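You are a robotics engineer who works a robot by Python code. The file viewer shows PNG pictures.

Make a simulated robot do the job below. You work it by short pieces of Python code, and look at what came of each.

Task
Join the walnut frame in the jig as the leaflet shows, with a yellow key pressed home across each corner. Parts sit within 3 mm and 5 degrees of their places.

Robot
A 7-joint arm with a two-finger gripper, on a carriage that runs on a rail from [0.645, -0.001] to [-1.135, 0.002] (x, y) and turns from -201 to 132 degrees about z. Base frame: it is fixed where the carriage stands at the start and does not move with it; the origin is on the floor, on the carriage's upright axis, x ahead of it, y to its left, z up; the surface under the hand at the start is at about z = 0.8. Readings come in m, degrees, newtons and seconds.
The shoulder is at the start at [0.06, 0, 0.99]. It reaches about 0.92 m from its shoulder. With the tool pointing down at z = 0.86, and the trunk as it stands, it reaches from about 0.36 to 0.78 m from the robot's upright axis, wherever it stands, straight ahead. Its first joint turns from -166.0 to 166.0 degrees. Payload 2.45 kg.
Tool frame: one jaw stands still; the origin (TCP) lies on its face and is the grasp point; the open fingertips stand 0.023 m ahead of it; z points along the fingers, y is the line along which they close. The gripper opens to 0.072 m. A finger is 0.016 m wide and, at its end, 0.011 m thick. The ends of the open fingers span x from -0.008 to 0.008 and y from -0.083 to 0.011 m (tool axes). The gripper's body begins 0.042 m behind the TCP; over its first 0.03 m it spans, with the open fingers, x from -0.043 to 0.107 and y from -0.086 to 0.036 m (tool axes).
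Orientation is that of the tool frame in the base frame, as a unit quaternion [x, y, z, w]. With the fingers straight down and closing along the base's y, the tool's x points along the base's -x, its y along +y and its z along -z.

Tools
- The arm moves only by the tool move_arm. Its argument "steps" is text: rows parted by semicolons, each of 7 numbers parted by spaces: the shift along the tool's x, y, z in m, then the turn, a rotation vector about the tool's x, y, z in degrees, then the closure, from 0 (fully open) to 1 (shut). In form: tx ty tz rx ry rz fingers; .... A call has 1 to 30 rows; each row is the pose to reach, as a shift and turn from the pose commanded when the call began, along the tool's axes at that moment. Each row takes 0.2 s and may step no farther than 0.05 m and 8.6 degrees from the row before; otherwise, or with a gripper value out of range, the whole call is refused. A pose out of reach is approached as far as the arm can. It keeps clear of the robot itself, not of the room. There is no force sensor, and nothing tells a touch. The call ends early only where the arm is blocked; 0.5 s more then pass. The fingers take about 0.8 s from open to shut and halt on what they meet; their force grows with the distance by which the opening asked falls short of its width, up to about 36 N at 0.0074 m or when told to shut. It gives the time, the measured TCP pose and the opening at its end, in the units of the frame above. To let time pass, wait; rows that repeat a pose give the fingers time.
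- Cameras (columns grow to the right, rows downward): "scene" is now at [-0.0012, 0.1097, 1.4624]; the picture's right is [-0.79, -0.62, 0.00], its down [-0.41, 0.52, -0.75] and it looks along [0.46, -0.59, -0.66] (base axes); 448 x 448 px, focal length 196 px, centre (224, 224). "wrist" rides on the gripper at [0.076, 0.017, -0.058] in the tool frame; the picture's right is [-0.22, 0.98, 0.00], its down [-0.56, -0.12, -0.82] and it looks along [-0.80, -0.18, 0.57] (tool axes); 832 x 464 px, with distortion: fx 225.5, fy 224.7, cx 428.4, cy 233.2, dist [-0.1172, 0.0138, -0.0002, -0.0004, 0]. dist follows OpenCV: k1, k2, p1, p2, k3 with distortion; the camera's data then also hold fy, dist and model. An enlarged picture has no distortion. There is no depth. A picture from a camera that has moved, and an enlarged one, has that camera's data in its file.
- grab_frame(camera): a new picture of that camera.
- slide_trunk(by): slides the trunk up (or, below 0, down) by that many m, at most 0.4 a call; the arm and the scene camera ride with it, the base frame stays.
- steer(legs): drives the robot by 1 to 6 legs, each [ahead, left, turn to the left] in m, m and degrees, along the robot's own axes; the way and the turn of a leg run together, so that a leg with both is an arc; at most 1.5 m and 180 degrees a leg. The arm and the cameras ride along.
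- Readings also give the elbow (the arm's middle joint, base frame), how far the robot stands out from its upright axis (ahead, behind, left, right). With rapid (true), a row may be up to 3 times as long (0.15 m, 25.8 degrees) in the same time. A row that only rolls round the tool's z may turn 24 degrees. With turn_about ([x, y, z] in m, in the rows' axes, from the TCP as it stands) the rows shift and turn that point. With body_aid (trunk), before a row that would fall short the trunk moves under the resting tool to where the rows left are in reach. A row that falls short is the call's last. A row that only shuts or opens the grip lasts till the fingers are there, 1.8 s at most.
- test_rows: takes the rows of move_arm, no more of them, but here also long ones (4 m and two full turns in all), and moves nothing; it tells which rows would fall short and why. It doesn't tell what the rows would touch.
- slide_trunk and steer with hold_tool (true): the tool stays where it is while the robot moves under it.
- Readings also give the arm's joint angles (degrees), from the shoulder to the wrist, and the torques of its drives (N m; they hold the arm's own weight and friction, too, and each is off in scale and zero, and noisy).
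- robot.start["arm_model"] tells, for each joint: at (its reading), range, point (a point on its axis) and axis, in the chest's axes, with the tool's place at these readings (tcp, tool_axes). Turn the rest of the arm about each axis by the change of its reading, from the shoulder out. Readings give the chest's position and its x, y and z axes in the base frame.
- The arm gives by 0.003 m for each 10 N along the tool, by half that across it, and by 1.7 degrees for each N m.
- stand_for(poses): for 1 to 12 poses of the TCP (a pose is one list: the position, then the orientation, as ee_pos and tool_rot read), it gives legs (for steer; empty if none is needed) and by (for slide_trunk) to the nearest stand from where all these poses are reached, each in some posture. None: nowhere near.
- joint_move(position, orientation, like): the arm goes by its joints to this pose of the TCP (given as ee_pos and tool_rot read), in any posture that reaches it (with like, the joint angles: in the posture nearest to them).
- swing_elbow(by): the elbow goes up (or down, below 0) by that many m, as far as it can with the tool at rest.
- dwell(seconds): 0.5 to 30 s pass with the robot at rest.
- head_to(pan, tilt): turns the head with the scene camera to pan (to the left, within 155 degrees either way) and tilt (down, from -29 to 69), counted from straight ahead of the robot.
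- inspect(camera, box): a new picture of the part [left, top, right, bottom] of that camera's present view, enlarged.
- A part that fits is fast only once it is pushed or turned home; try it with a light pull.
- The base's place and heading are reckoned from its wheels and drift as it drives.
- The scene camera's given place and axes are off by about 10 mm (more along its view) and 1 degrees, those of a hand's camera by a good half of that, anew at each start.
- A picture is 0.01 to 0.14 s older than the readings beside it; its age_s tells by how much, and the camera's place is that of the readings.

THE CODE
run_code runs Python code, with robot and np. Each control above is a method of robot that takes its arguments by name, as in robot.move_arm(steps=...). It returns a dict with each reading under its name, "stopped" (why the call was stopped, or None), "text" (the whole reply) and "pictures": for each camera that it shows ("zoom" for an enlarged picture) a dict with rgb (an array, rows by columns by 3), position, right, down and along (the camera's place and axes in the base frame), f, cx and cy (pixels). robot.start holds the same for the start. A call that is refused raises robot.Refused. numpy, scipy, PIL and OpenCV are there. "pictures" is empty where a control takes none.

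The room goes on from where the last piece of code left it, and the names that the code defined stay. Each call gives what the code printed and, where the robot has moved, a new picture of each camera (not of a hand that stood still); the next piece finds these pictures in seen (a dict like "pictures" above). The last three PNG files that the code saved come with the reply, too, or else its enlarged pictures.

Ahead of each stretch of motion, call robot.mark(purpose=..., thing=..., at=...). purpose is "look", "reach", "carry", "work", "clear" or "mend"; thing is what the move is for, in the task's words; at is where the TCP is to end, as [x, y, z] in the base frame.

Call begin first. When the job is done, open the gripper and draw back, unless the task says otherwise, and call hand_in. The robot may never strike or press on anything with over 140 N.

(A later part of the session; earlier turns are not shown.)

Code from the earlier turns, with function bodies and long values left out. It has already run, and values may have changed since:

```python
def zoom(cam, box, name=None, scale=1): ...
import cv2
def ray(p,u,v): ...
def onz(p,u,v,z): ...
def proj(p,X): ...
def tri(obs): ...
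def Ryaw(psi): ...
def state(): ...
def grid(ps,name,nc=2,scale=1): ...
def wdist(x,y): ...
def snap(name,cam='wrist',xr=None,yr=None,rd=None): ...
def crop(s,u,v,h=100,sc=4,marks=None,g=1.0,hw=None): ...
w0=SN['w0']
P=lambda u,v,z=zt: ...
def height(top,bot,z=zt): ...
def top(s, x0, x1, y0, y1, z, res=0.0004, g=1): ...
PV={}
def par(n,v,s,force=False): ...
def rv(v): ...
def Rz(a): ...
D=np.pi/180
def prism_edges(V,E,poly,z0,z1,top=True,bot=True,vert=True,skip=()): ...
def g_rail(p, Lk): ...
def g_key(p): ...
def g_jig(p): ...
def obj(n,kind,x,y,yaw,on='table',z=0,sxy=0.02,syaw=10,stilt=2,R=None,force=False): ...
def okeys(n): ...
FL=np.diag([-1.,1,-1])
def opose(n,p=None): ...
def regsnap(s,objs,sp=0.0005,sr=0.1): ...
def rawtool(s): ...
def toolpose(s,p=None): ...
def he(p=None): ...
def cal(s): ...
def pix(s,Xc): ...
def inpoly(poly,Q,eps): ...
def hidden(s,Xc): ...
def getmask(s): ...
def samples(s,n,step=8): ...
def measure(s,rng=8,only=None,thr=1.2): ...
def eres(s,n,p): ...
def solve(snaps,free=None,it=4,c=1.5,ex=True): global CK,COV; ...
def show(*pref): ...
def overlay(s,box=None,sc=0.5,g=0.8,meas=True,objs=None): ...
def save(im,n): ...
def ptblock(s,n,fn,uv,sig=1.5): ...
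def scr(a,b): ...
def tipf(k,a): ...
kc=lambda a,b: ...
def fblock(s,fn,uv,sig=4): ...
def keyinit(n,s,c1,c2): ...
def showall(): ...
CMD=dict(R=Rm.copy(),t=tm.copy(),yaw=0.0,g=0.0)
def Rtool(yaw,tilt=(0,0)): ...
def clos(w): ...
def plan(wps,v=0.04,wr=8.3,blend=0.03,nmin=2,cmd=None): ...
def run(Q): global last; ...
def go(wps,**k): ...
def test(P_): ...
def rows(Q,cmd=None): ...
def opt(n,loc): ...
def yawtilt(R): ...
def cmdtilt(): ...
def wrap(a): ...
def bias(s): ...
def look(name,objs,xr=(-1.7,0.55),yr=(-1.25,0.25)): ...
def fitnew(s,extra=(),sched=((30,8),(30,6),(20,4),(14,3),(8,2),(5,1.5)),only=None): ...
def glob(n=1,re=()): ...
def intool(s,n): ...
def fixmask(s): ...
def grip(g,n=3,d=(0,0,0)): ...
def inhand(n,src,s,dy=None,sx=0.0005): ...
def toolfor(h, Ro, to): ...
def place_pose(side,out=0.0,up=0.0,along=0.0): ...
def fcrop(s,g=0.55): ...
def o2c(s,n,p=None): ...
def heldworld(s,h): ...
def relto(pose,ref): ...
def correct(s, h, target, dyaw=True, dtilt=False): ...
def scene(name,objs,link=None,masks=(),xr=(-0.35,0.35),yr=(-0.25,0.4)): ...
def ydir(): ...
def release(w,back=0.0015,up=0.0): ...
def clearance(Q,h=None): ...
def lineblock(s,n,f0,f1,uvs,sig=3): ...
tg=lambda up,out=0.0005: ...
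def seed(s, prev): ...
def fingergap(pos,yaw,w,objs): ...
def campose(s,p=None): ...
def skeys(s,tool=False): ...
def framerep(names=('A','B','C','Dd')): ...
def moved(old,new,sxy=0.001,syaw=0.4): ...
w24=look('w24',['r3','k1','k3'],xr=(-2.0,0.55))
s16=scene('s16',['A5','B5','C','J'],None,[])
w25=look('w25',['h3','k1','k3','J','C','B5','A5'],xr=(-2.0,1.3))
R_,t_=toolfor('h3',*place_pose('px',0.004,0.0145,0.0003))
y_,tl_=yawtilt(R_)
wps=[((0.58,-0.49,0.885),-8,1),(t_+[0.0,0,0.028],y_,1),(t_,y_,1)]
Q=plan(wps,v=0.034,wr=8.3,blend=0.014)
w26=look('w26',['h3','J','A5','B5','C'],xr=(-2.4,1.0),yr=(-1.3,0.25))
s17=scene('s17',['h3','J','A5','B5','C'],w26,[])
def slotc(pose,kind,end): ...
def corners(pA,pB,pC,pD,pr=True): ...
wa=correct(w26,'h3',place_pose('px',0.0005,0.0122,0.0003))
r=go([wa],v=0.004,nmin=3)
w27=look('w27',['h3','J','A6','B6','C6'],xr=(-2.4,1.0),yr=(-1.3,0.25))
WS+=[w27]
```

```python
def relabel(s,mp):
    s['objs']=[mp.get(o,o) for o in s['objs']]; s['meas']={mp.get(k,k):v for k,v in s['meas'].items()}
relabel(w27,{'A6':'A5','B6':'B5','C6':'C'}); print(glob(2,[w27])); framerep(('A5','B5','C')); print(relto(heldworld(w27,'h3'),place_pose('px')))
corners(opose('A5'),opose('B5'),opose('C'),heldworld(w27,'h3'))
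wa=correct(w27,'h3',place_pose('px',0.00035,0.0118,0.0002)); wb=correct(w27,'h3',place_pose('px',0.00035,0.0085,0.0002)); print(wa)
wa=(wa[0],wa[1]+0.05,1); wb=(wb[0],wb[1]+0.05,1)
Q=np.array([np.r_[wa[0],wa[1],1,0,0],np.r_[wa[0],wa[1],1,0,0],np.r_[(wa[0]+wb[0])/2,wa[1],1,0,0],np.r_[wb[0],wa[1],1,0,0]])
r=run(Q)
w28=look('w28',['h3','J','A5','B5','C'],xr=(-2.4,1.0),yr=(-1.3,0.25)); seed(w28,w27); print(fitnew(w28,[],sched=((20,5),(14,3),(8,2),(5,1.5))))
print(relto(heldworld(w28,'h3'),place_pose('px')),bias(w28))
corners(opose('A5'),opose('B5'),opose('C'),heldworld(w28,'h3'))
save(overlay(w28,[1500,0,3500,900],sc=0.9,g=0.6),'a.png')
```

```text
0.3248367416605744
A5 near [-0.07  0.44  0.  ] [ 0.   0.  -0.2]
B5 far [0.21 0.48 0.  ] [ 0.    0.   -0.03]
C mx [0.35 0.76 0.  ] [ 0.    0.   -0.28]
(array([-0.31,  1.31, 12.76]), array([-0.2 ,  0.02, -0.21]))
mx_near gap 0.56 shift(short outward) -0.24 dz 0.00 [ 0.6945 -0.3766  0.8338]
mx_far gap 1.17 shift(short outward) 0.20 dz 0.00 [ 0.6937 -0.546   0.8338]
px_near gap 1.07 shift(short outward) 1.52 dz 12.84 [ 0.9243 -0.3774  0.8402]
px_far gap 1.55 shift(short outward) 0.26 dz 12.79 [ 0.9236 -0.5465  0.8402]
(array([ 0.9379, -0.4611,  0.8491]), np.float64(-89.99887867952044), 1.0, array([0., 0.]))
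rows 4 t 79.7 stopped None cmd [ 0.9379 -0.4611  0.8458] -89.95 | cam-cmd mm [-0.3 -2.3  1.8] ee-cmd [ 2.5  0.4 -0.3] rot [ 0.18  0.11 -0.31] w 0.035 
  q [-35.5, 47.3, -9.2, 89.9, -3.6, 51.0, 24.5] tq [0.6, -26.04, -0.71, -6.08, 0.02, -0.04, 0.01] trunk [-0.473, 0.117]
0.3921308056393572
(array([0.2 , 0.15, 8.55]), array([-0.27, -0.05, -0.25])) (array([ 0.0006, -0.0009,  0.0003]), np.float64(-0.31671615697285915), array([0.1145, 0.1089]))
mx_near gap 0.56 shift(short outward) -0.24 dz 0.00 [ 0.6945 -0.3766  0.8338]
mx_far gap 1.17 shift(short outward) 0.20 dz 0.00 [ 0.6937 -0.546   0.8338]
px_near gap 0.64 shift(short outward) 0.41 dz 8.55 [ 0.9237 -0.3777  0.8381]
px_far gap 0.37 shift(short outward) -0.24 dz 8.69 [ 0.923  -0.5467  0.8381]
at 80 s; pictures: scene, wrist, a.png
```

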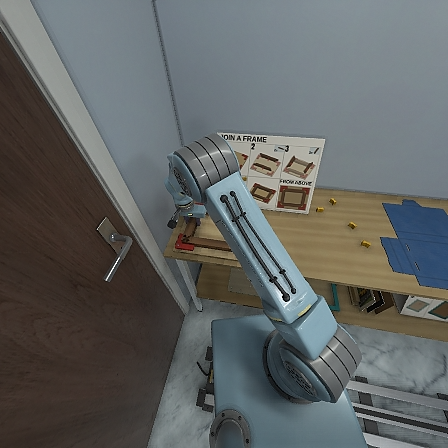

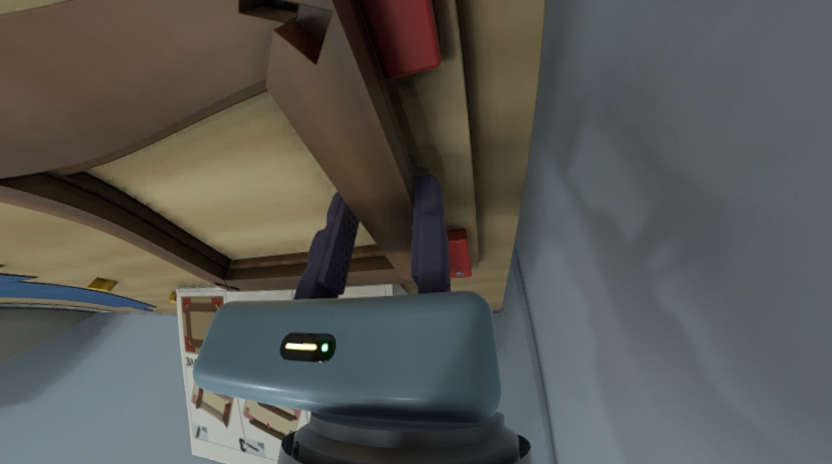

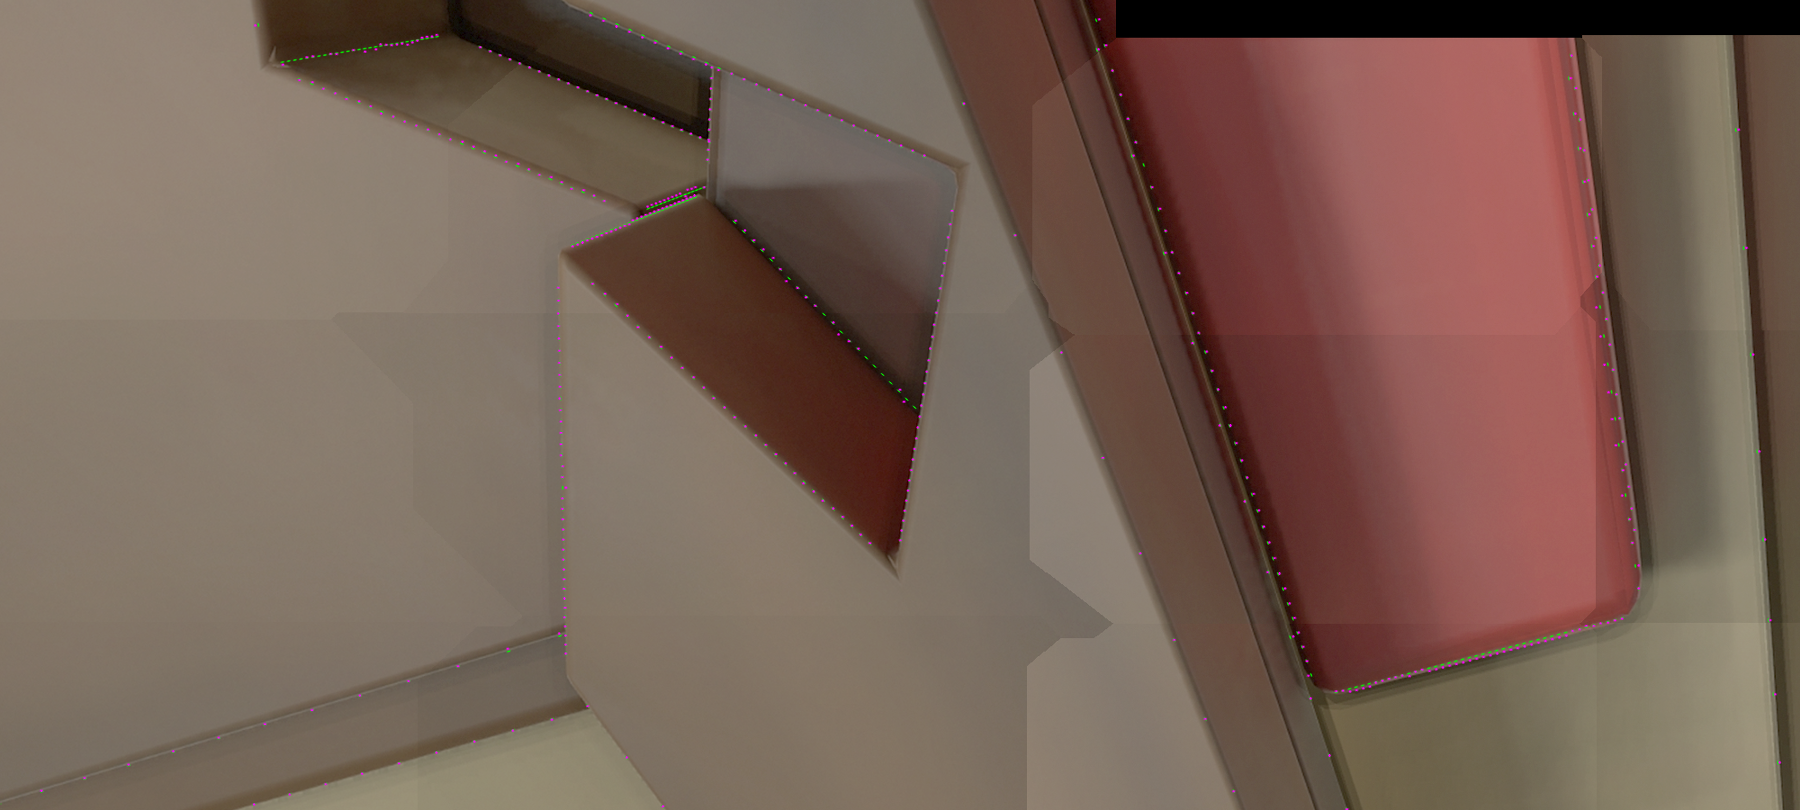

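```python
WS.append(w28)
wp=correct(w28,'h3',place_pose('px',0.0003,0.0002,0.0002)); wp=(wp[0],CMD['yaw']+0.15,1); print(wp)
r=go([wp],v=0.005)
moved('h3','h3b',0.0003,0.3)
w29=look('w29',['h3b','J','A5','B5','C'],xr=(-2.4,1.0),yr=(-1.3,0.25)); seed(w29,w28); print(fitnew(w29,['h3b'],sched=((20,5),(14,3),(8,2),(5,1.5))))
print(relto(heldworld(w29,'h3b'),place_pose('px')),bias(w29))
corners(opose('A5'),opose('B5'),opose('C'),heldworld(w29,'h3b'))
save(overlay(w29,[1500,0,3500,900],sc=0.9,g=0.6),'a.png')
zoom('scene',[176,228,206,258],'b.png',2)
```

```text
(array([ 0.938 , -0.4611,  0.8375]), -89.79887867952044, 1)
rows 4 t 80.7 stopped None cmd [ 0.938  -0.4611  0.8375] -89.8 | cam-cmd mm [ 1.  -0.3  0.4] ee-cmd [ 0.8 -1.7  0.5] rot [0.05 0.05 0.15] w 0.035 
  q [-35.3, 48.1, -8.9, 89.9, -3.3, 49.9, 24.3] tq [-0.08, -26.45, -1.1, -5.95, 0.01, 0.0, -0.01] trunk [-0.473, 0.117]
0.34772421498648753
(array([0.41, 0.15, 0.07]), array([-0.36, -0.08,  0.31])) (array([ 0.0004, -0.0011,  0.0001]), np.float64(0.03945277183674989), array([0.1017, 0.0592]))
mx_near gap 0.56 shift(short outward) -0.24 dz 0.00 [ 0.6945 -0.3766  0.8338]
mx_far gap 1.17 shift(short outward) 0.20 dz 0.00 [ 0.6937 -0.546   0.8338]
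px_near gap 0.33 shift(short outward) -0.39 dz 0.05 [ 0.9233 -0.3779  0.8338]
px_far gap 0.73 shift(short outward) 0.61 dz 0.28 [ 0.9234 -0.5469  0.8339]
at 81 s; pictures: scene, wrist, a.png, b.png
```

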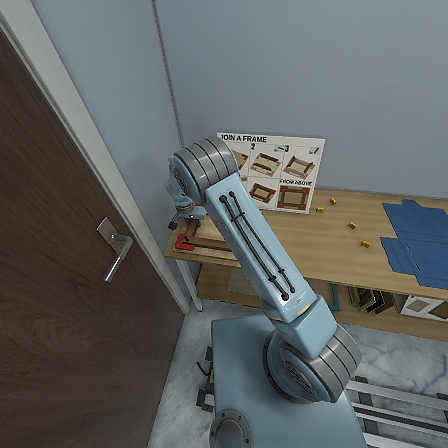

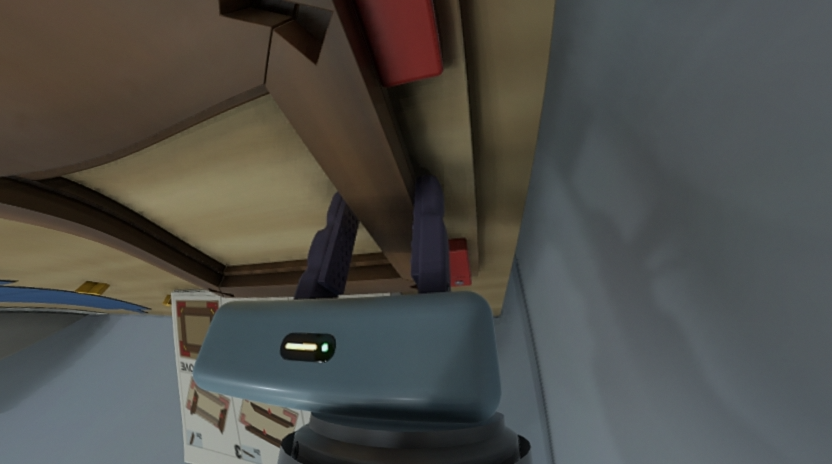

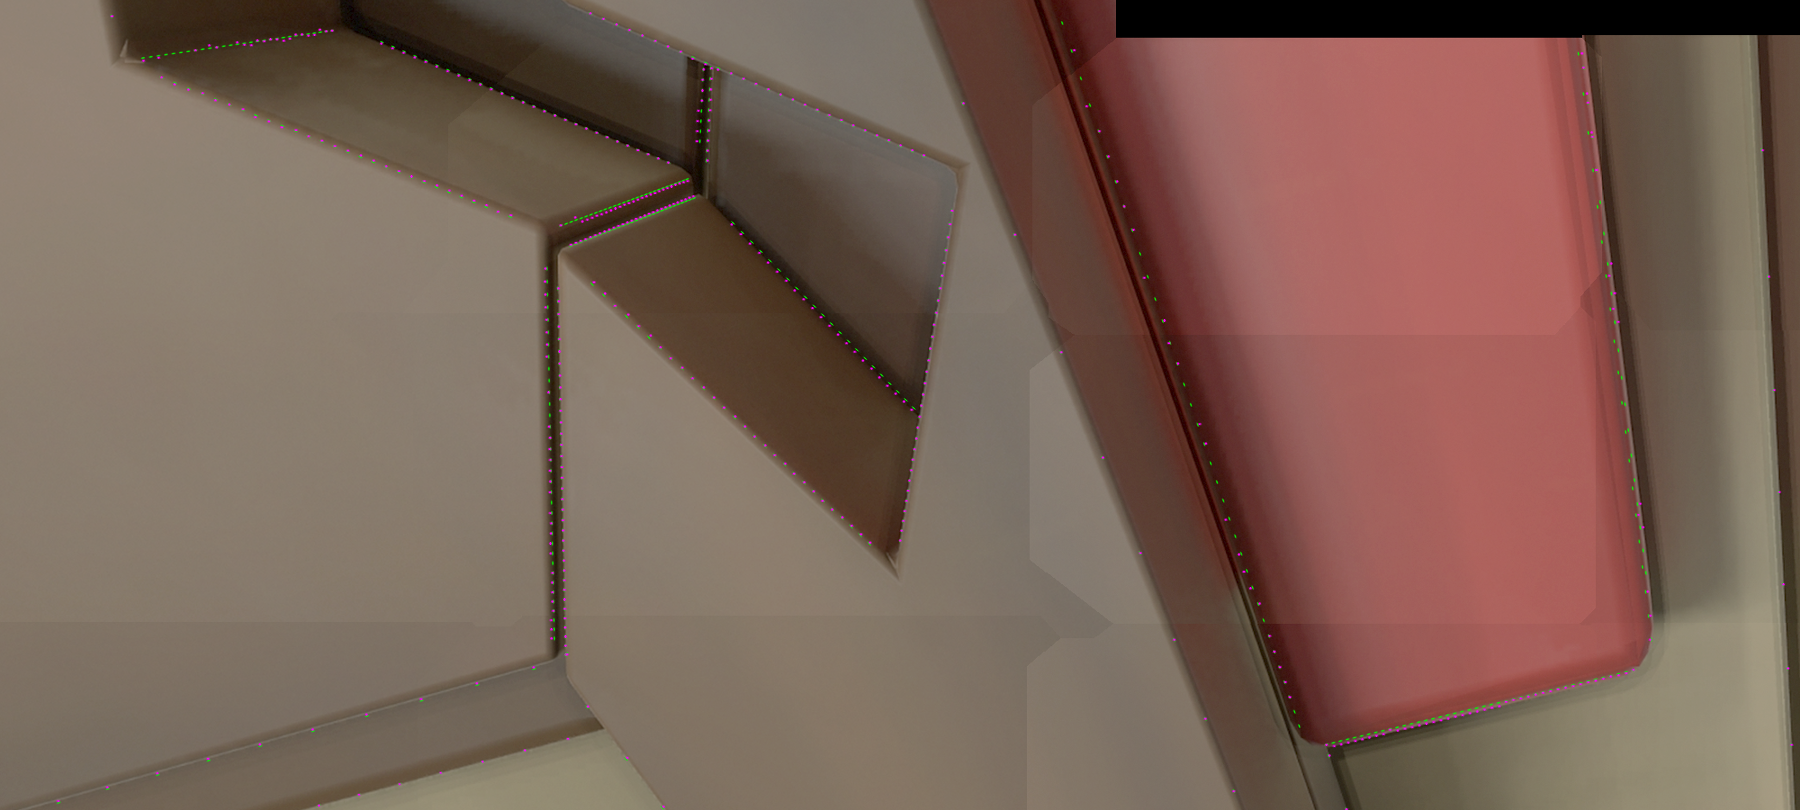

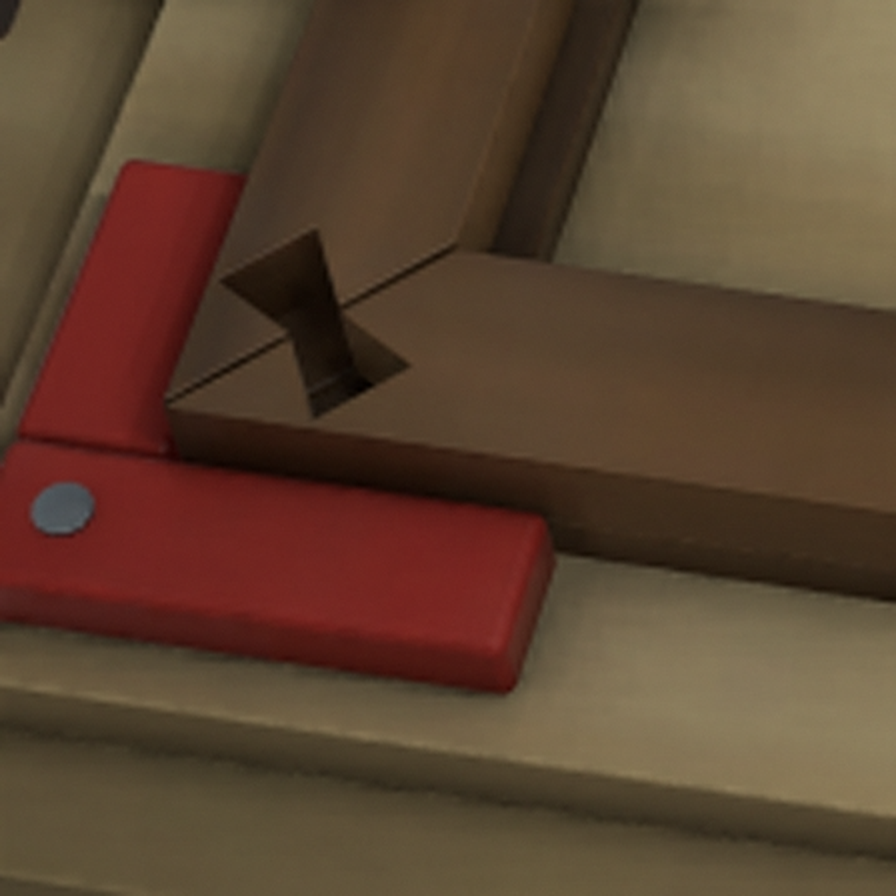

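```python
WS.append(w29)
r=go([(CMD['t']+[0.0001,0.0002,0.0001],CMD['yaw']-0.28,1)],v=0.005)
moved('h3b','h3c',0.0003,0.3)
w30=look('w30',['h3c','J','A5','B5','C'],xr=(-2.4,1.0),yr=(-1.3,0.25)); seed(w30,w29); print(fitnew(w30,['h3c'],sched=((20,5),(14,3),(8,2),(5,1.5))))
print(relto(heldworld(w30,'h3c'),place_pose('px')),bias(w30))
corners(opose('A5'),opose('B5'),opose('C'),heldworld(w30,'h3c'))
save(overlay(w30,[1500,0,3500,900],sc=0.9,g=0.6),'a.png')
```

```text
rows 2 t 81.3 stopped None cmd [ 0.9381 -0.4609  0.8376] -90.08 | cam-cmd mm [-0.  -0.4  0.7] ee-cmd [ 1.5 -0.3  0. ] rot [ 0.12  0.09 -0.15] w 0.035 
  q [-35.5, 48.0, -9.0, 90.2, -3.1, 49.6, 24.8] tq [0.58, -25.67, -0.8, -6.42, -0.04, 0.13, -0.02] trunk [-0.473, 0.117]
0.30366246571567335
(array([-0.32,  0.16, -0.15]), array([-0.42, -0.2 , -0.2 ])) (array([ 0.0003, -0.0005, -0.0002]), np.float64(-0.22011184477446477), array([0.0193, 0.0295]))
mx_near gap 0.56 shift(short outward) -0.24 dz 0.00 [ 0.6945 -0.3766  0.8338]
mx_far gap 1.17 shift(short outward) 0.20 dz 0.00 [ 0.6937 -0.546   0.8338]
px_near gap 0.25 shift(short outward) 0.81 dz -0.34 [ 0.9237 -0.3774  0.8336]
px_far gap 0.87 shift(short outward) -0.55 dz 0.26 [ 0.923  -0.5464  0.8339]
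at 81 s; pictures: scene, wrist, a.png
```

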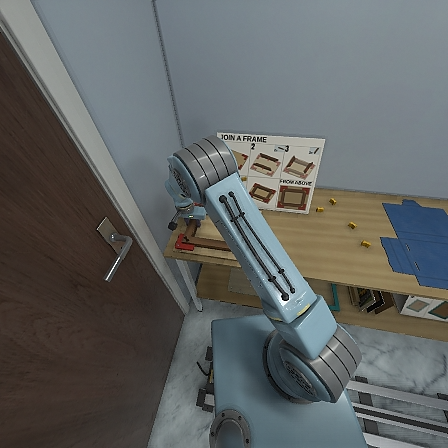

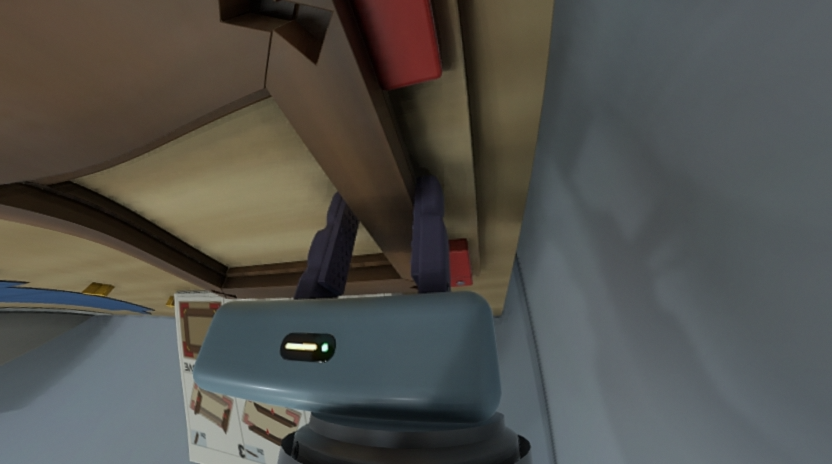

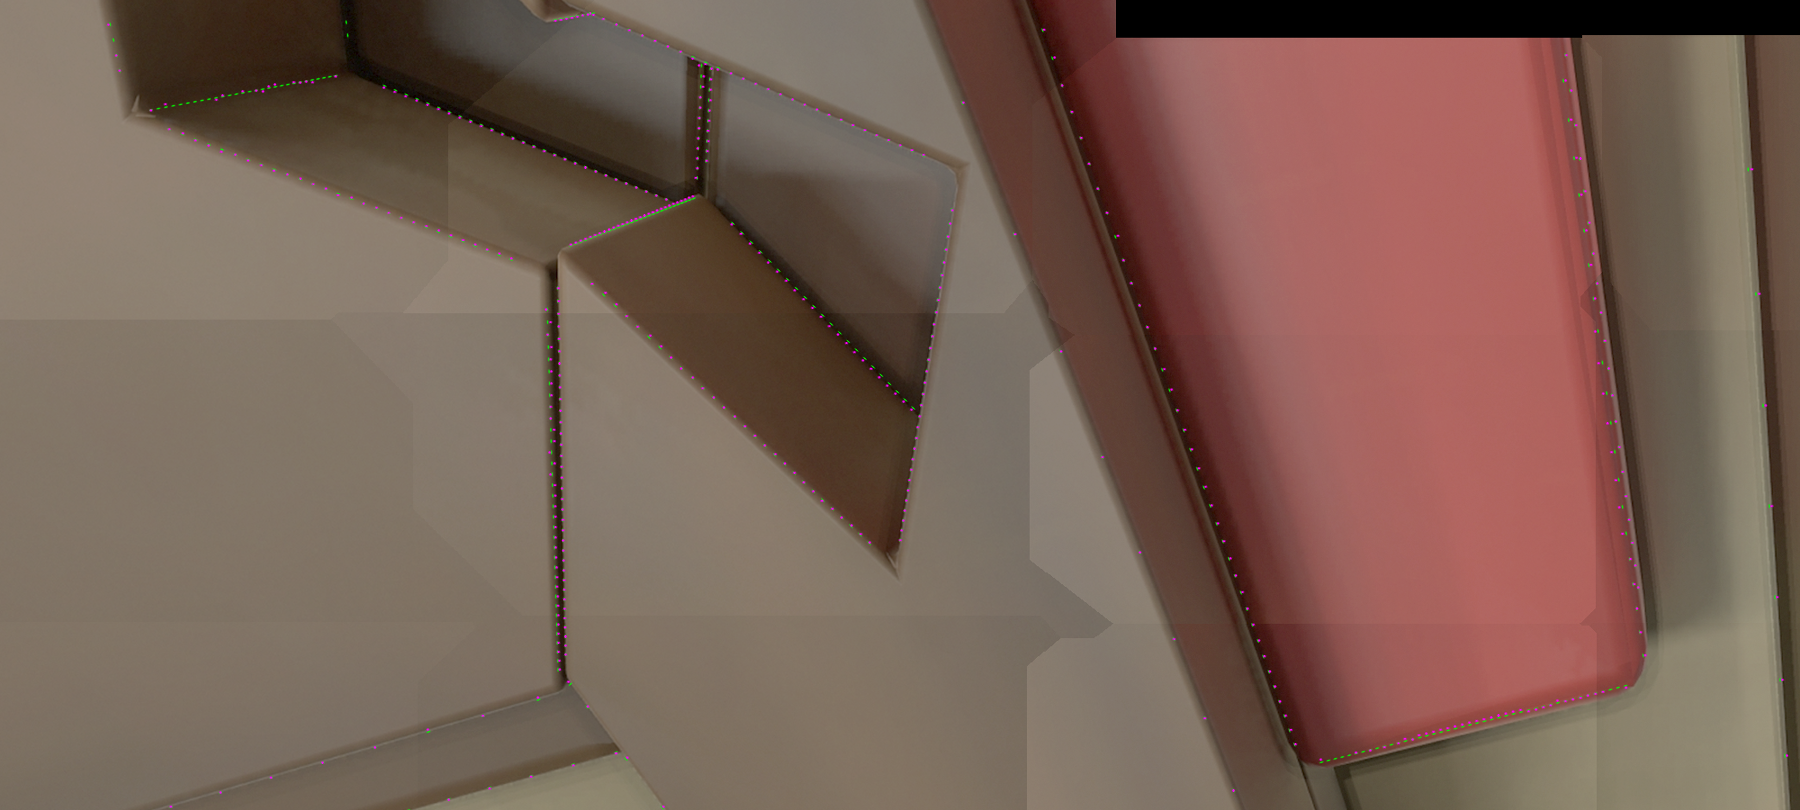

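```python
WS.append(w30)
r=go([(CMD['t']+[0.0,-0.00045,0.0],CMD['yaw']+0.03,1)],v=0.005)
moved('h3c','h3d',0.0003,0.3)
w31=look('w31',['h3d','J','A5','B5','C'],xr=(-2.4,1.0),yr=(-1.3,0.25)); seed(w31,w30); print(fitnew(w31,['h3d'],sched=((20,5),(14,3),(8,2),(5,1.5))))
print(relto(heldworld(w31,'h3d'),place_pose('px')),bias(w31))
corners(opose('A5'),opose('B5'),opose('C'),heldworld(w31,'h3d'))
save(overlay(w31,[1500,0,3500,900],sc=0.9,g=0.6),'a.png')
```

```text
rows 2 t 81.8 stopped None cmd [ 0.9381 -0.4613  0.8376] -90.05 | cam-cmd mm [-0.1 -0.1  0.6] ee-cmd [1.5 0.  0. ] rot [ 0.15  0.1  -0.19] w 0.035 
  q [-35.5, 48.0, -9.0, 90.2, -3.1, 49.6, 24.8] tq [0.36, -25.95, -1.02, -6.0, -0.07, 0.01, 0.0] trunk [-0.473, 0.117]
0.32326869656844226
(array([-0.16,  0.16, -0.23]), array([-0.66, -0.12, -0.24])) (array([ 0.0004, -0.0003, -0.0002]), np.float64(-0.30971009491639734), array([0.0716, 0.0644]))
mx_near gap 0.56 shift(short outward) -0.24 dz 0.00 [ 0.6945 -0.3766  0.8338]
mx_far gap 1.17 shift(short outward) 0.20 dz 0.00 [ 0.6937 -0.546   0.8338]
px_near gap 0.47 shift(short outward) 0.79 dz -0.24 [ 0.9238 -0.3775  0.8337]
px_far gap 0.76 shift(short outward) -0.40 dz 0.11 [ 0.9231 -0.5465  0.8338]
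at 82 s; pictures: scene, wrist, a.png
```

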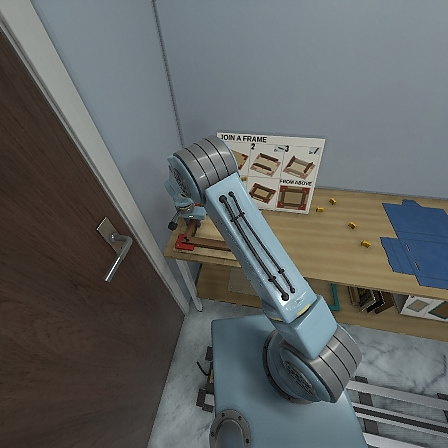

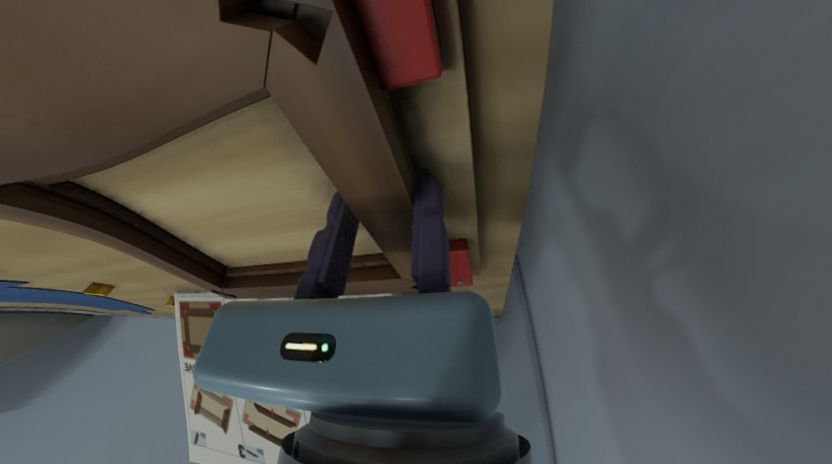

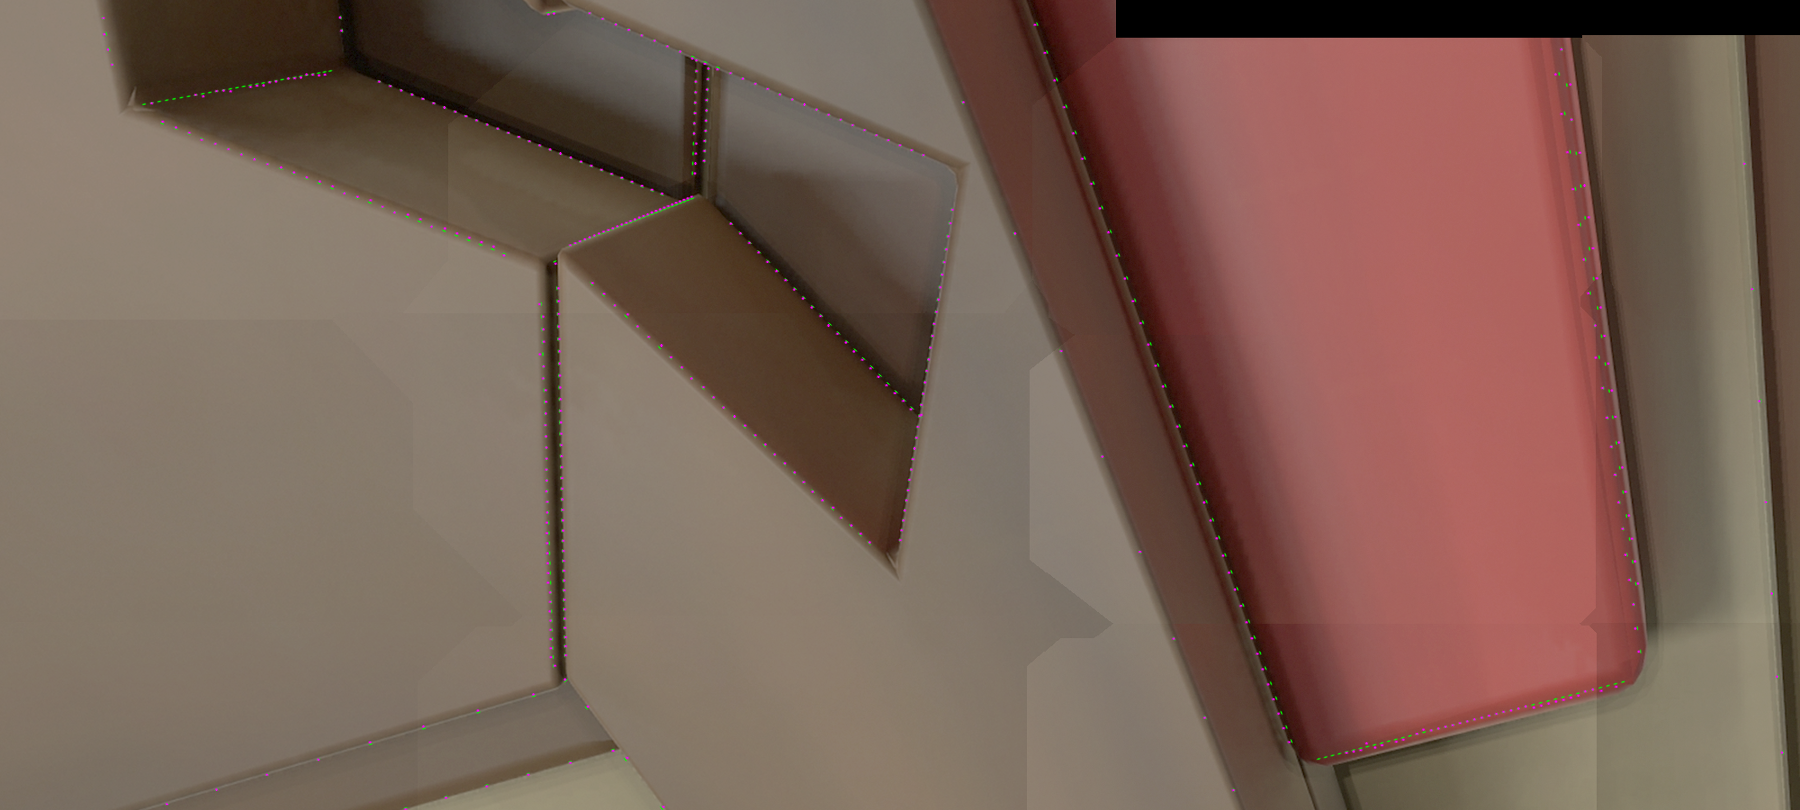

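```python
r=go([(CMD['t']+[0.0,-0.0005,0.0],CMD['yaw']+0.03,1)],v=0.005)
moved('h3c','h3e',0.0003,0.3)
w32=look('w32',['h3e','J','A5','B5','C'],xr=(-2.4,1.0),yr=(-1.3,0.25)); seed(w32,w31); print(fitnew(w32,['h3e'],sched=((20,5),(14,3),(8,2),(5,1.5))))
print(relto(heldworld(w32,'h3e'),place_pose('px')),bias(w32))
corners(opose('A5'),opose('B5'),opose('C'),heldworld(w32,'h3e'))
save(overlay(w32,[1500,0,3500,900],sc=0.9,g=0.6),'a.png')
```

```text
rows 2 t 82.5 stopped None cmd [ 0.9381 -0.4618  0.8376] -90.02 | cam-cmd mm [0.  0.1 1.7] ee-cmd [ 0.6 -0.1  1. ] rot [ 0.14  0.1  -0.16] w 0.035 
  q [-35.4, 48.1, -9.0, 89.9, -3.2, 49.9, 24.7] tq [0.8, -26.38, -0.62, -6.38, -0.12, 0.1, -0.06] trunk [-0.473, 0.117]
0.32759968585212984
(array([0.9 , 0.31, 0.45]), array([-0.35, -0.05, -0.23])) (array([ 0.0004, -0.0009,  0.0004]), np.float64(-0.28207867661433284), array([0.1313, 0.0601]))
mx_near gap 0.56 shift(short outward) -0.24 dz 0.00 [ 0.6945 -0.3766  0.8338]
mx_far gap 1.17 shift(short outward) 0.20 dz 0.00 [ 0.6937 -0.546   0.8338]
px_near gap 1.26 shift(short outward) 0.03 dz 0.46 [ 0.9238 -0.378   0.834 ]
px_far gap 0.02 shift(short outward) 0.41 dz 0.62 [ 0.9231 -0.5471  0.8341]
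at 83 s; pictures: scene, wrist, a.png
```

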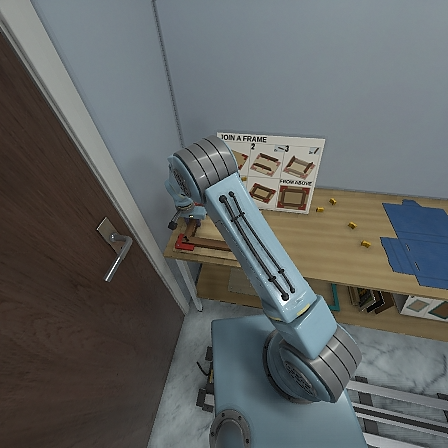

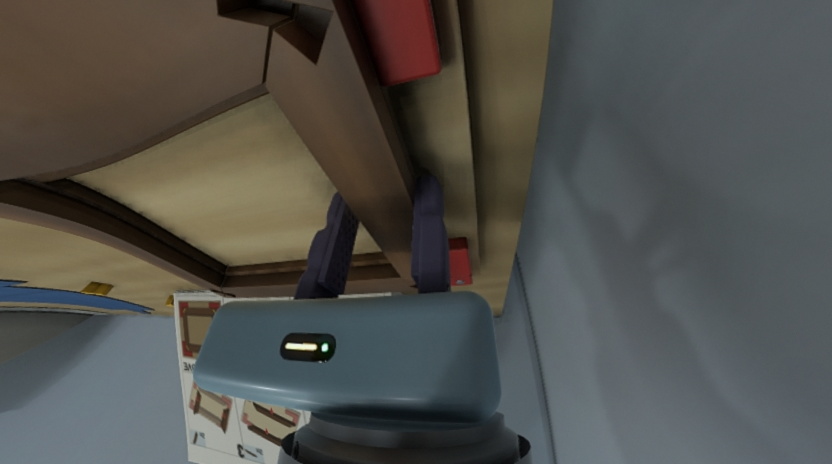

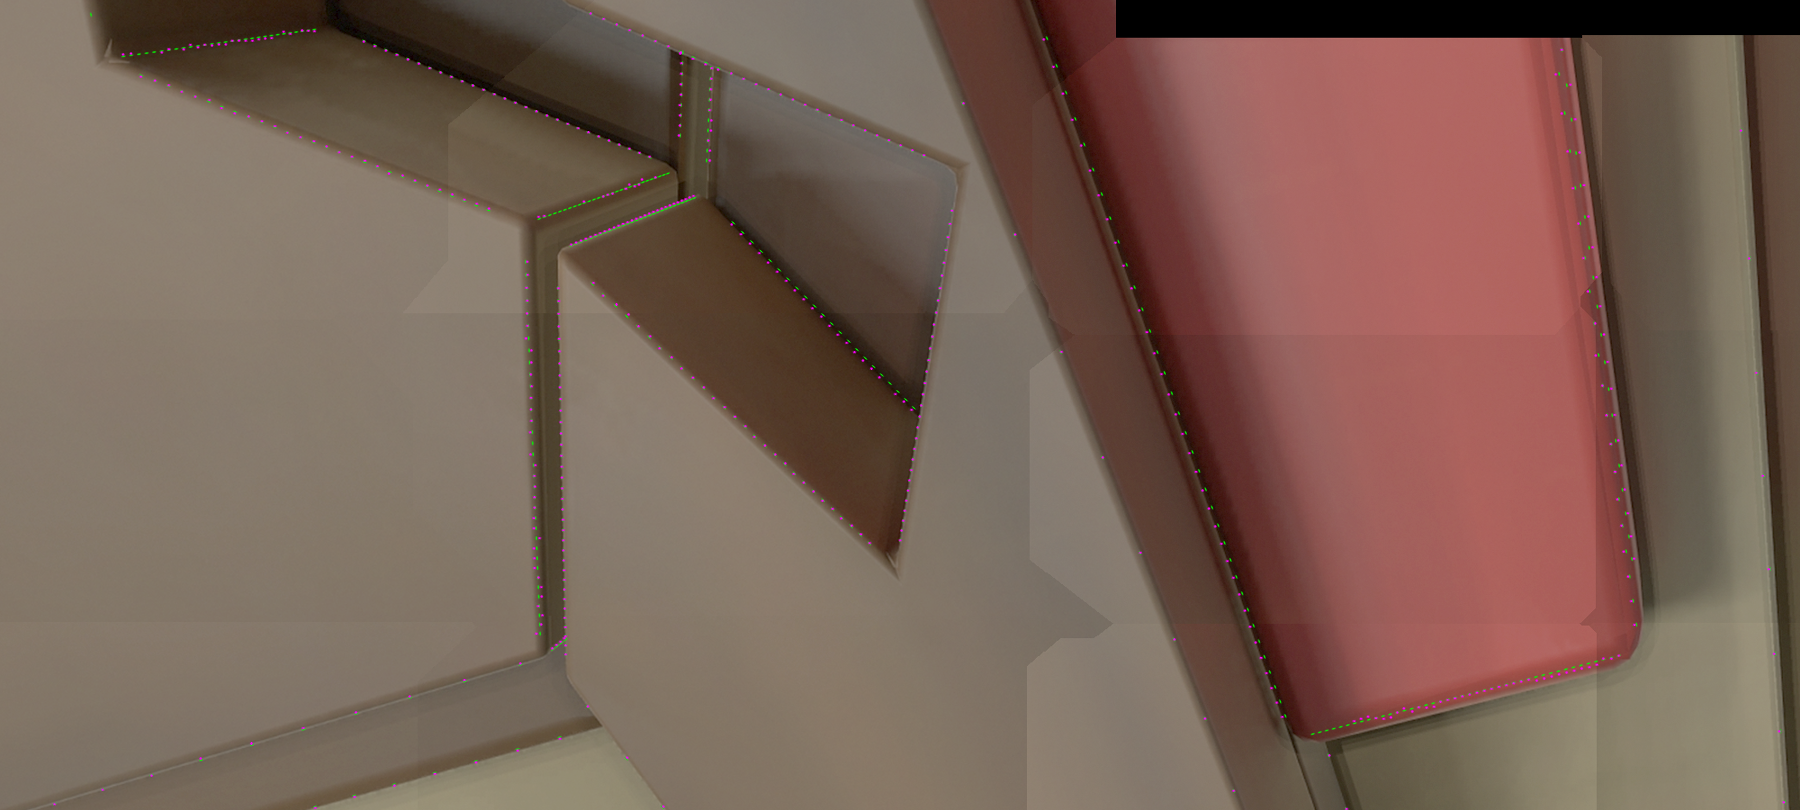

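```python
c0=cal(w0)
print('table back edge',[onz(c0,u*2,v*2,PV['zt']) for u,v in [(2,206),(200,391),(398,581),(486,668)]])
Zs=zoom('scene',[140,60,230,180]); Zw=zoom('wrist',[480,200,600,330])
grid([cv2.resize(Zs['rgb'],None,fx=1,fy=1),Zw['rgb']],'a.png',2)
Zs2=zoom('scene',[60,130,230,330],'b.png',2)
print(Zs['rgb'].shape)
```

```text
table back edge [array([ 0.2808, -0.7991,  0.7998]), array([ 0.3474, -0.7985,  0.7998]), array([ 0.4499, -0.8006,  0.7998]), array([ 0.5165, -0.8038,  0.7998])]
(448, 448, 3)
at 83 s; pictures: a.png, b.png
```

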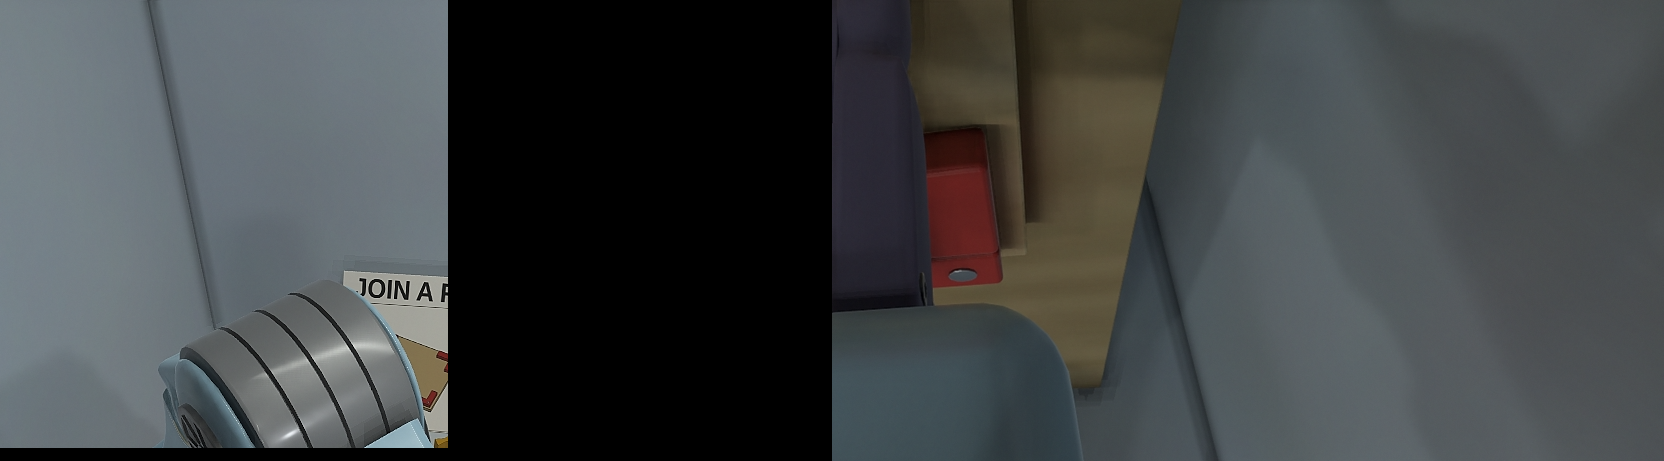

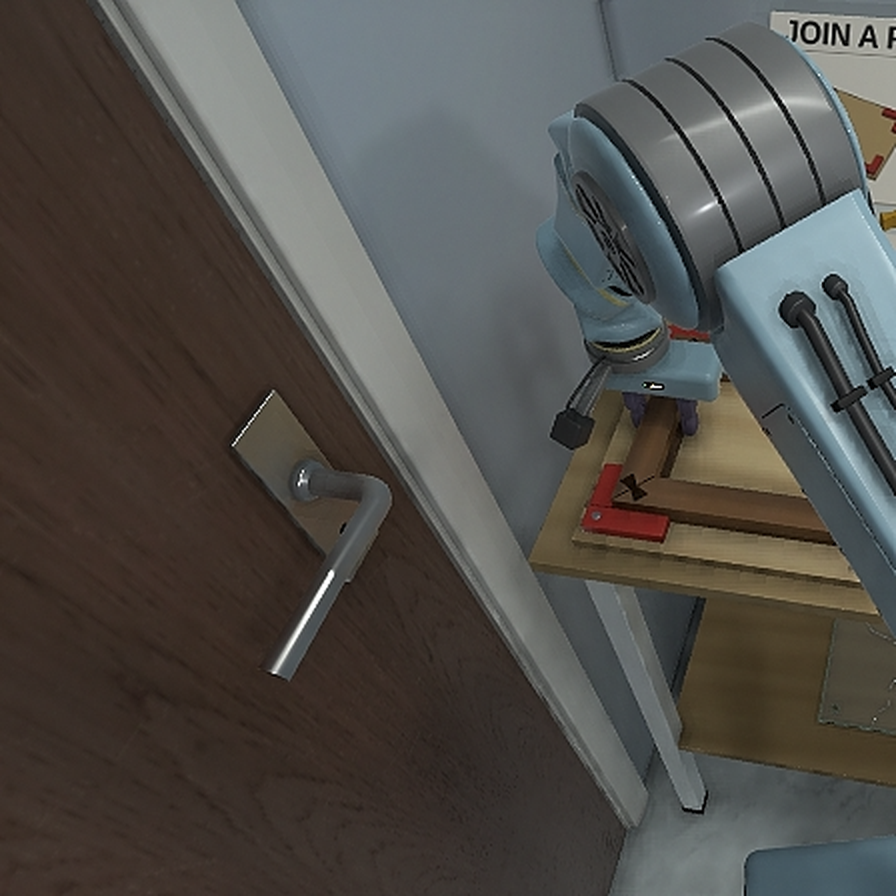

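```python
def calz(Z,s):
    d=cal(s); d=dict(d); d.update(f=Z['f'],cx=Z['cx']-.5,cy=Z['cy']-.5,rgb=Z['rgb']); return d
o1,d1=ray(calz(Zs,s17),185,180); o2,d2=ray(calz(Zw,w32),1195-832,370)
k=np.linalg.solve(np.stack([d1[:2],-d2[:2]],1),(o2-o1)[:2]); print('room corner',o1+k[0]*d1)
print('trim foot',onz(calz(Zs2,s17),648/2,795/2,0),onz(calz(Zs2,s17),628/2,828/2,0))
for k in('k1','k2','k3','k4'): print(k,PV[k+'_x'],PV[k+'_y'],PV[k+'_a']/D)
def keygrasp(n,psi0,depth=0.0043,clear=0.0022):
    a=PV[n+'_a']/D-90; psi=psi0+((a-psi0+90)%180-90); R=Rtool(psi)
    return opt(n,(0,0,PV['kh']-depth+0.023))+R[:,1]*(PV['kl']/2+clear),psi
g,psi=keygrasp('k4',-110); print(g,psi)
test([((0.6,-0.47,0.89),-100),(g,psi),((0.69,-0.37,0.87),-45),((0.4,-0.64,0.85),-85),((0.93,-0.54,0.87),-45),((0.29,-0.57,0.85),-133),((0.93,-0.39,0.87),-135),((0.6,-0.5,0.89),-50),((0.33,-0.68,0.85),28),((0.69,-0.54,0.87),45)])
```

```text
room corner [ 1.053  -0.8063  1.1304]
trim foot [ 1.0405 -0.3494  0.    ] [ 1.0571 -0.2969  0.    ]
k1 0.3340922733600239 -0.6979519298347563 -62.134447330324946
k2 0.27983350191211565 -0.5660375336929248 -44.53359567580487
k3 0.39824101995529476 -0.6365552945234624 4.885090908780241
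k4 0.2515343914706268 -0.4791099795008666 -20.137167364128747
[ 0.2652 -0.4841  0.8378] -110.13716736412874
Traceback (most recent call last):
  File "code59", line 12, in <module>
    test([((0.6,-0.47,0.89),-100),(g,psi),((0.69,-0.37,0.87),-45),((0.4,-0.64,0.85),-85),((0.93,-0.54,0.87),-45),((0.29,-0.57,0.85),-133),((0.93,-0.39,0.87),-135),((0.6,-0.5,0.89),-50),((0.33,-0.68,0.85),28),((0.69,-0.54,0.87),45)])
    ~~~~^^^^^^^^^^^^^^^^^^^^^^^^^^^^^^^^^^^^^^^^^^^^^^^^^^^^^^^^^^^^^^^^^^^^^^^^^^^^^^^^^^^^^^^^^^^^^^^^^^^^^^^^^^^^^^^^^^^^^^^^^^^^^^^^^^^^^^^^^^^^^^^^^^^^^^^^^^^^^^^^^^^^^^^^^^^^^^^^^^^^^^^^^^^^^^^^^^^^^^^^^^^^^^^^^^^^^^^^^^^^^^^^
  File "code14", line 48, in test
    print(robot.test_rows(steps=rows(np.array([np.r_[p[0],p[1],0,0,0] for p in P_])))['text'])
          ~~~~~~~~~~~~~~~^^^^^^^^^^^^^^^^^^^^^^^^^^^^^^^^^^^^^^^^^^^^^^^^^^^^^^^^^^^^
Refused: row 9 goes too far
at 83 s; pictures: scene, wrist
```

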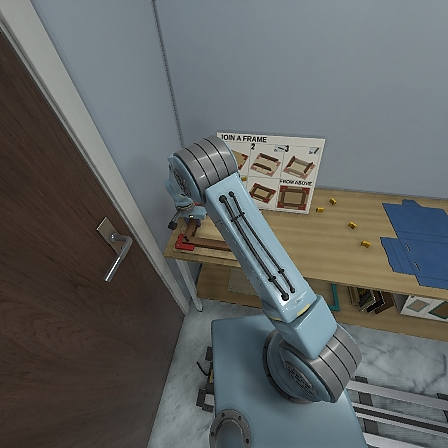

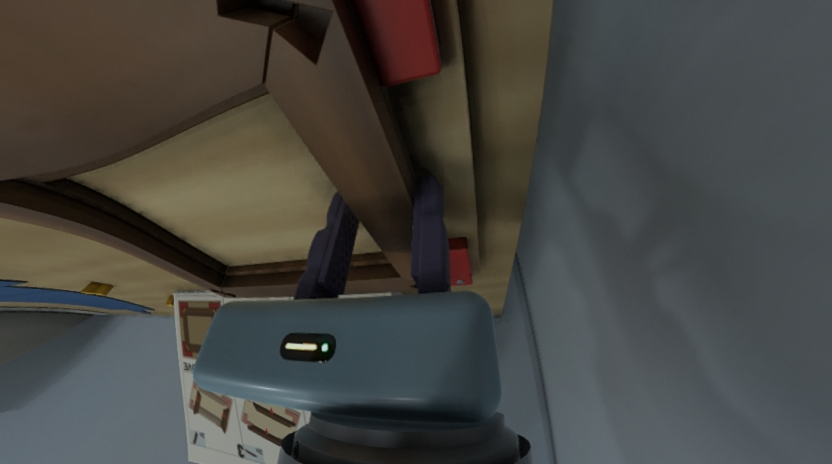

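```python
WS+=[w32]
Rw,tw=heldworld(w32,'h3e'); obj('Dd','S',tw[0],tw[1],yawtilt(Rw@FL)[0],on='jig',sxy=0.003,syaw=1,force=True)
robot.mark(purpose='clear', thing='second short walnut rail', at=[float(x) for x in CMD['t']+[0.002,0,0.04]])
tl=cmdtilt(); t=CMD['t'].copy(); y=CMD['yaw']; c_=clos(0.044)
r=run(np.array([np.r_[t,y,c_,tl],np.r_[t,y,c_,tl],np.r_[t+[0.002,0,0.0005],y,c_,tl]]))
g,psi=keygrasp('k4',-110); hov=g+[0,0,0.009]
robot.mark(purpose='reach', thing='first yellow key', at=[float(x) for x in g])
Q=plan([(CMD['t']+[0,0,0.042],y,c_),((0.55,-0.475,0.882),-102,c_),(hov+[0.015,0,0.022],psi,clos(0.034)),(hov,psi,clos(0.034))],v=0.046,blend=0.02); print(Q[:,:5],clearance(Q))
r=run(Q)
w33=look('w33',['k1','k2','k3','k4'],xr=(-1.3,1.9)); print(fitnew(w33)); print(bias(w33),intool(w33,'k4'))
moved('A5','A7'); moved('B5','B7'); moved('C','C7')
s18=scene('s18',['A7','B7','C7','Dd','J'],None,[])
for rng in (4,3): measure(s18,rng); skeys(s18); solve([s18],free=lambda k:k.startswith(('A7_','B7_','C7_','Dd_','s18_')),ex=False)
framerep(('A7','B7','C7','Dd')); corners(*[opose(n) for n in('A7','B7','C7','Dd')])
save(overlay(w33,sc=0.4),'a.png'); save(overlay(s18,[80,120,680,560],sc=2.5,objs=[]),'b.png')
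```

```text
rows 3 t 83.7 stopped None cmd [ 0.9401 -0.4618  0.8381] -90.02 | cam-cmd mm [ 0.  -0.8  1.4] ee-cmd [ 2.5  0.8 -0.4] rot [ 0.16  0.06 -0.18] w 0.0441 
  q [-35.5, 48.2, -9.0, 89.6, -3.3, 50.2, 24.8] tq [0.18, -25.66, -0.99, -6.26, -0.12, 0.08, 0.01] trunk [-0.473, 0.117]
[[   0.9401   -0.4618    0.856   -90.0197    0.3889]
 [   0.9177   -0.4626    0.8802  -90.7076    0.3889]
 [   0.873    -0.4641    0.8804  -92.0815    0.3889]
 [   0.8282   -0.4656    0.8806  -93.4553    0.3889]
 [   0.7835   -0.4671    0.8809  -94.8292    0.3889]
 [   0.7388   -0.4686    0.8811  -96.203     0.3889]
 [   0.694    -0.4701    0.8813  -97.5769    0.3889]
 [   0.6493   -0.4716    0.8815  -98.9507    0.3889]
 [   0.6046   -0.4732    0.8817 -100.3246    0.3889]
 [   0.5598   -0.4747    0.8819 -101.6979    0.3893]
 [   0.5151   -0.4762    0.8803 -103.0521    0.4068]
 [   0.4704   -0.4777    0.8781 -104.3998    0.4298]
 [   0.4258   -0.4792    0.8759 -105.7475    0.4529]
 [   0.3811   -0.4807    0.8738 -107.0952    0.4759]
 [   0.3364   -0.4822    0.8716 -108.4429    0.4989]
 [   0.2917   -0.4837    0.8689 -109.7784    0.5217]
 [   0.2704   -0.4841    0.8542 -110.1324    0.5277]
 [   0.2652   -0.4841    0.8468 -110.1372    0.5278]] [('leaflet 0.120', 'xmax 0.976', 'zmin 0.889')]
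rows 18 t 87.9 stopped None cmd [ 0.2652 -0.4841  0.8468] -110.14 | cam-cmd mm [-1.   1.5  0.6] ee-cmd [-0.3  0.8  0.4] rot [ 0.16 -0.21  0.13] w 0.0336 
  q [41.1, 40.2, -9.5, 106.2, 0.7, 40.2, -32.3] tq [-0.03, -23.41, -1.06, -5.17, -0.06, -0.16, 0.02] trunk [-0.473, 0.117]
0.7795099088747226
(array([-0.0004,  0.001 ,  0.0002]), np.float64(0.06791925451267389), array([ 0.0916, -0.15  ])) (array([ 0.0009, -0.0139, -0.0472]), array([-0.1939, -0.0221, 89.932 ]))
A7 near [-0.02  0.63  0.  ] [ 0.    0.   -0.12]
B7 far [0.2  0.59 0.  ] [ 0.    0.   -0.05]
C7 mx [0.41 0.51 0.  ] [ 0.   0.  -0.1]
Dd px [0.31 0.02 0.  ] [ 0.    0.   -0.05]
mx_near gap 0.56 shift(short outward) -0.12 dz 0.00 [ 0.6946 -0.3765  0.8338]
mx_far gap 0.95 shift(short outward) -0.27 dz 0.00 [ 0.694  -0.5459  0.8338]
px_near gap 0.60 shift(short outward) -0.39 dz 0.00 [ 0.9235 -0.3776  0.8338]
px_far gap 0.37 shift(short outward) -0.19 dz 0.00 [ 0.923  -0.5469  0.8338]
at 88 s; pictures: scene, wrist, a.png, b.png
```

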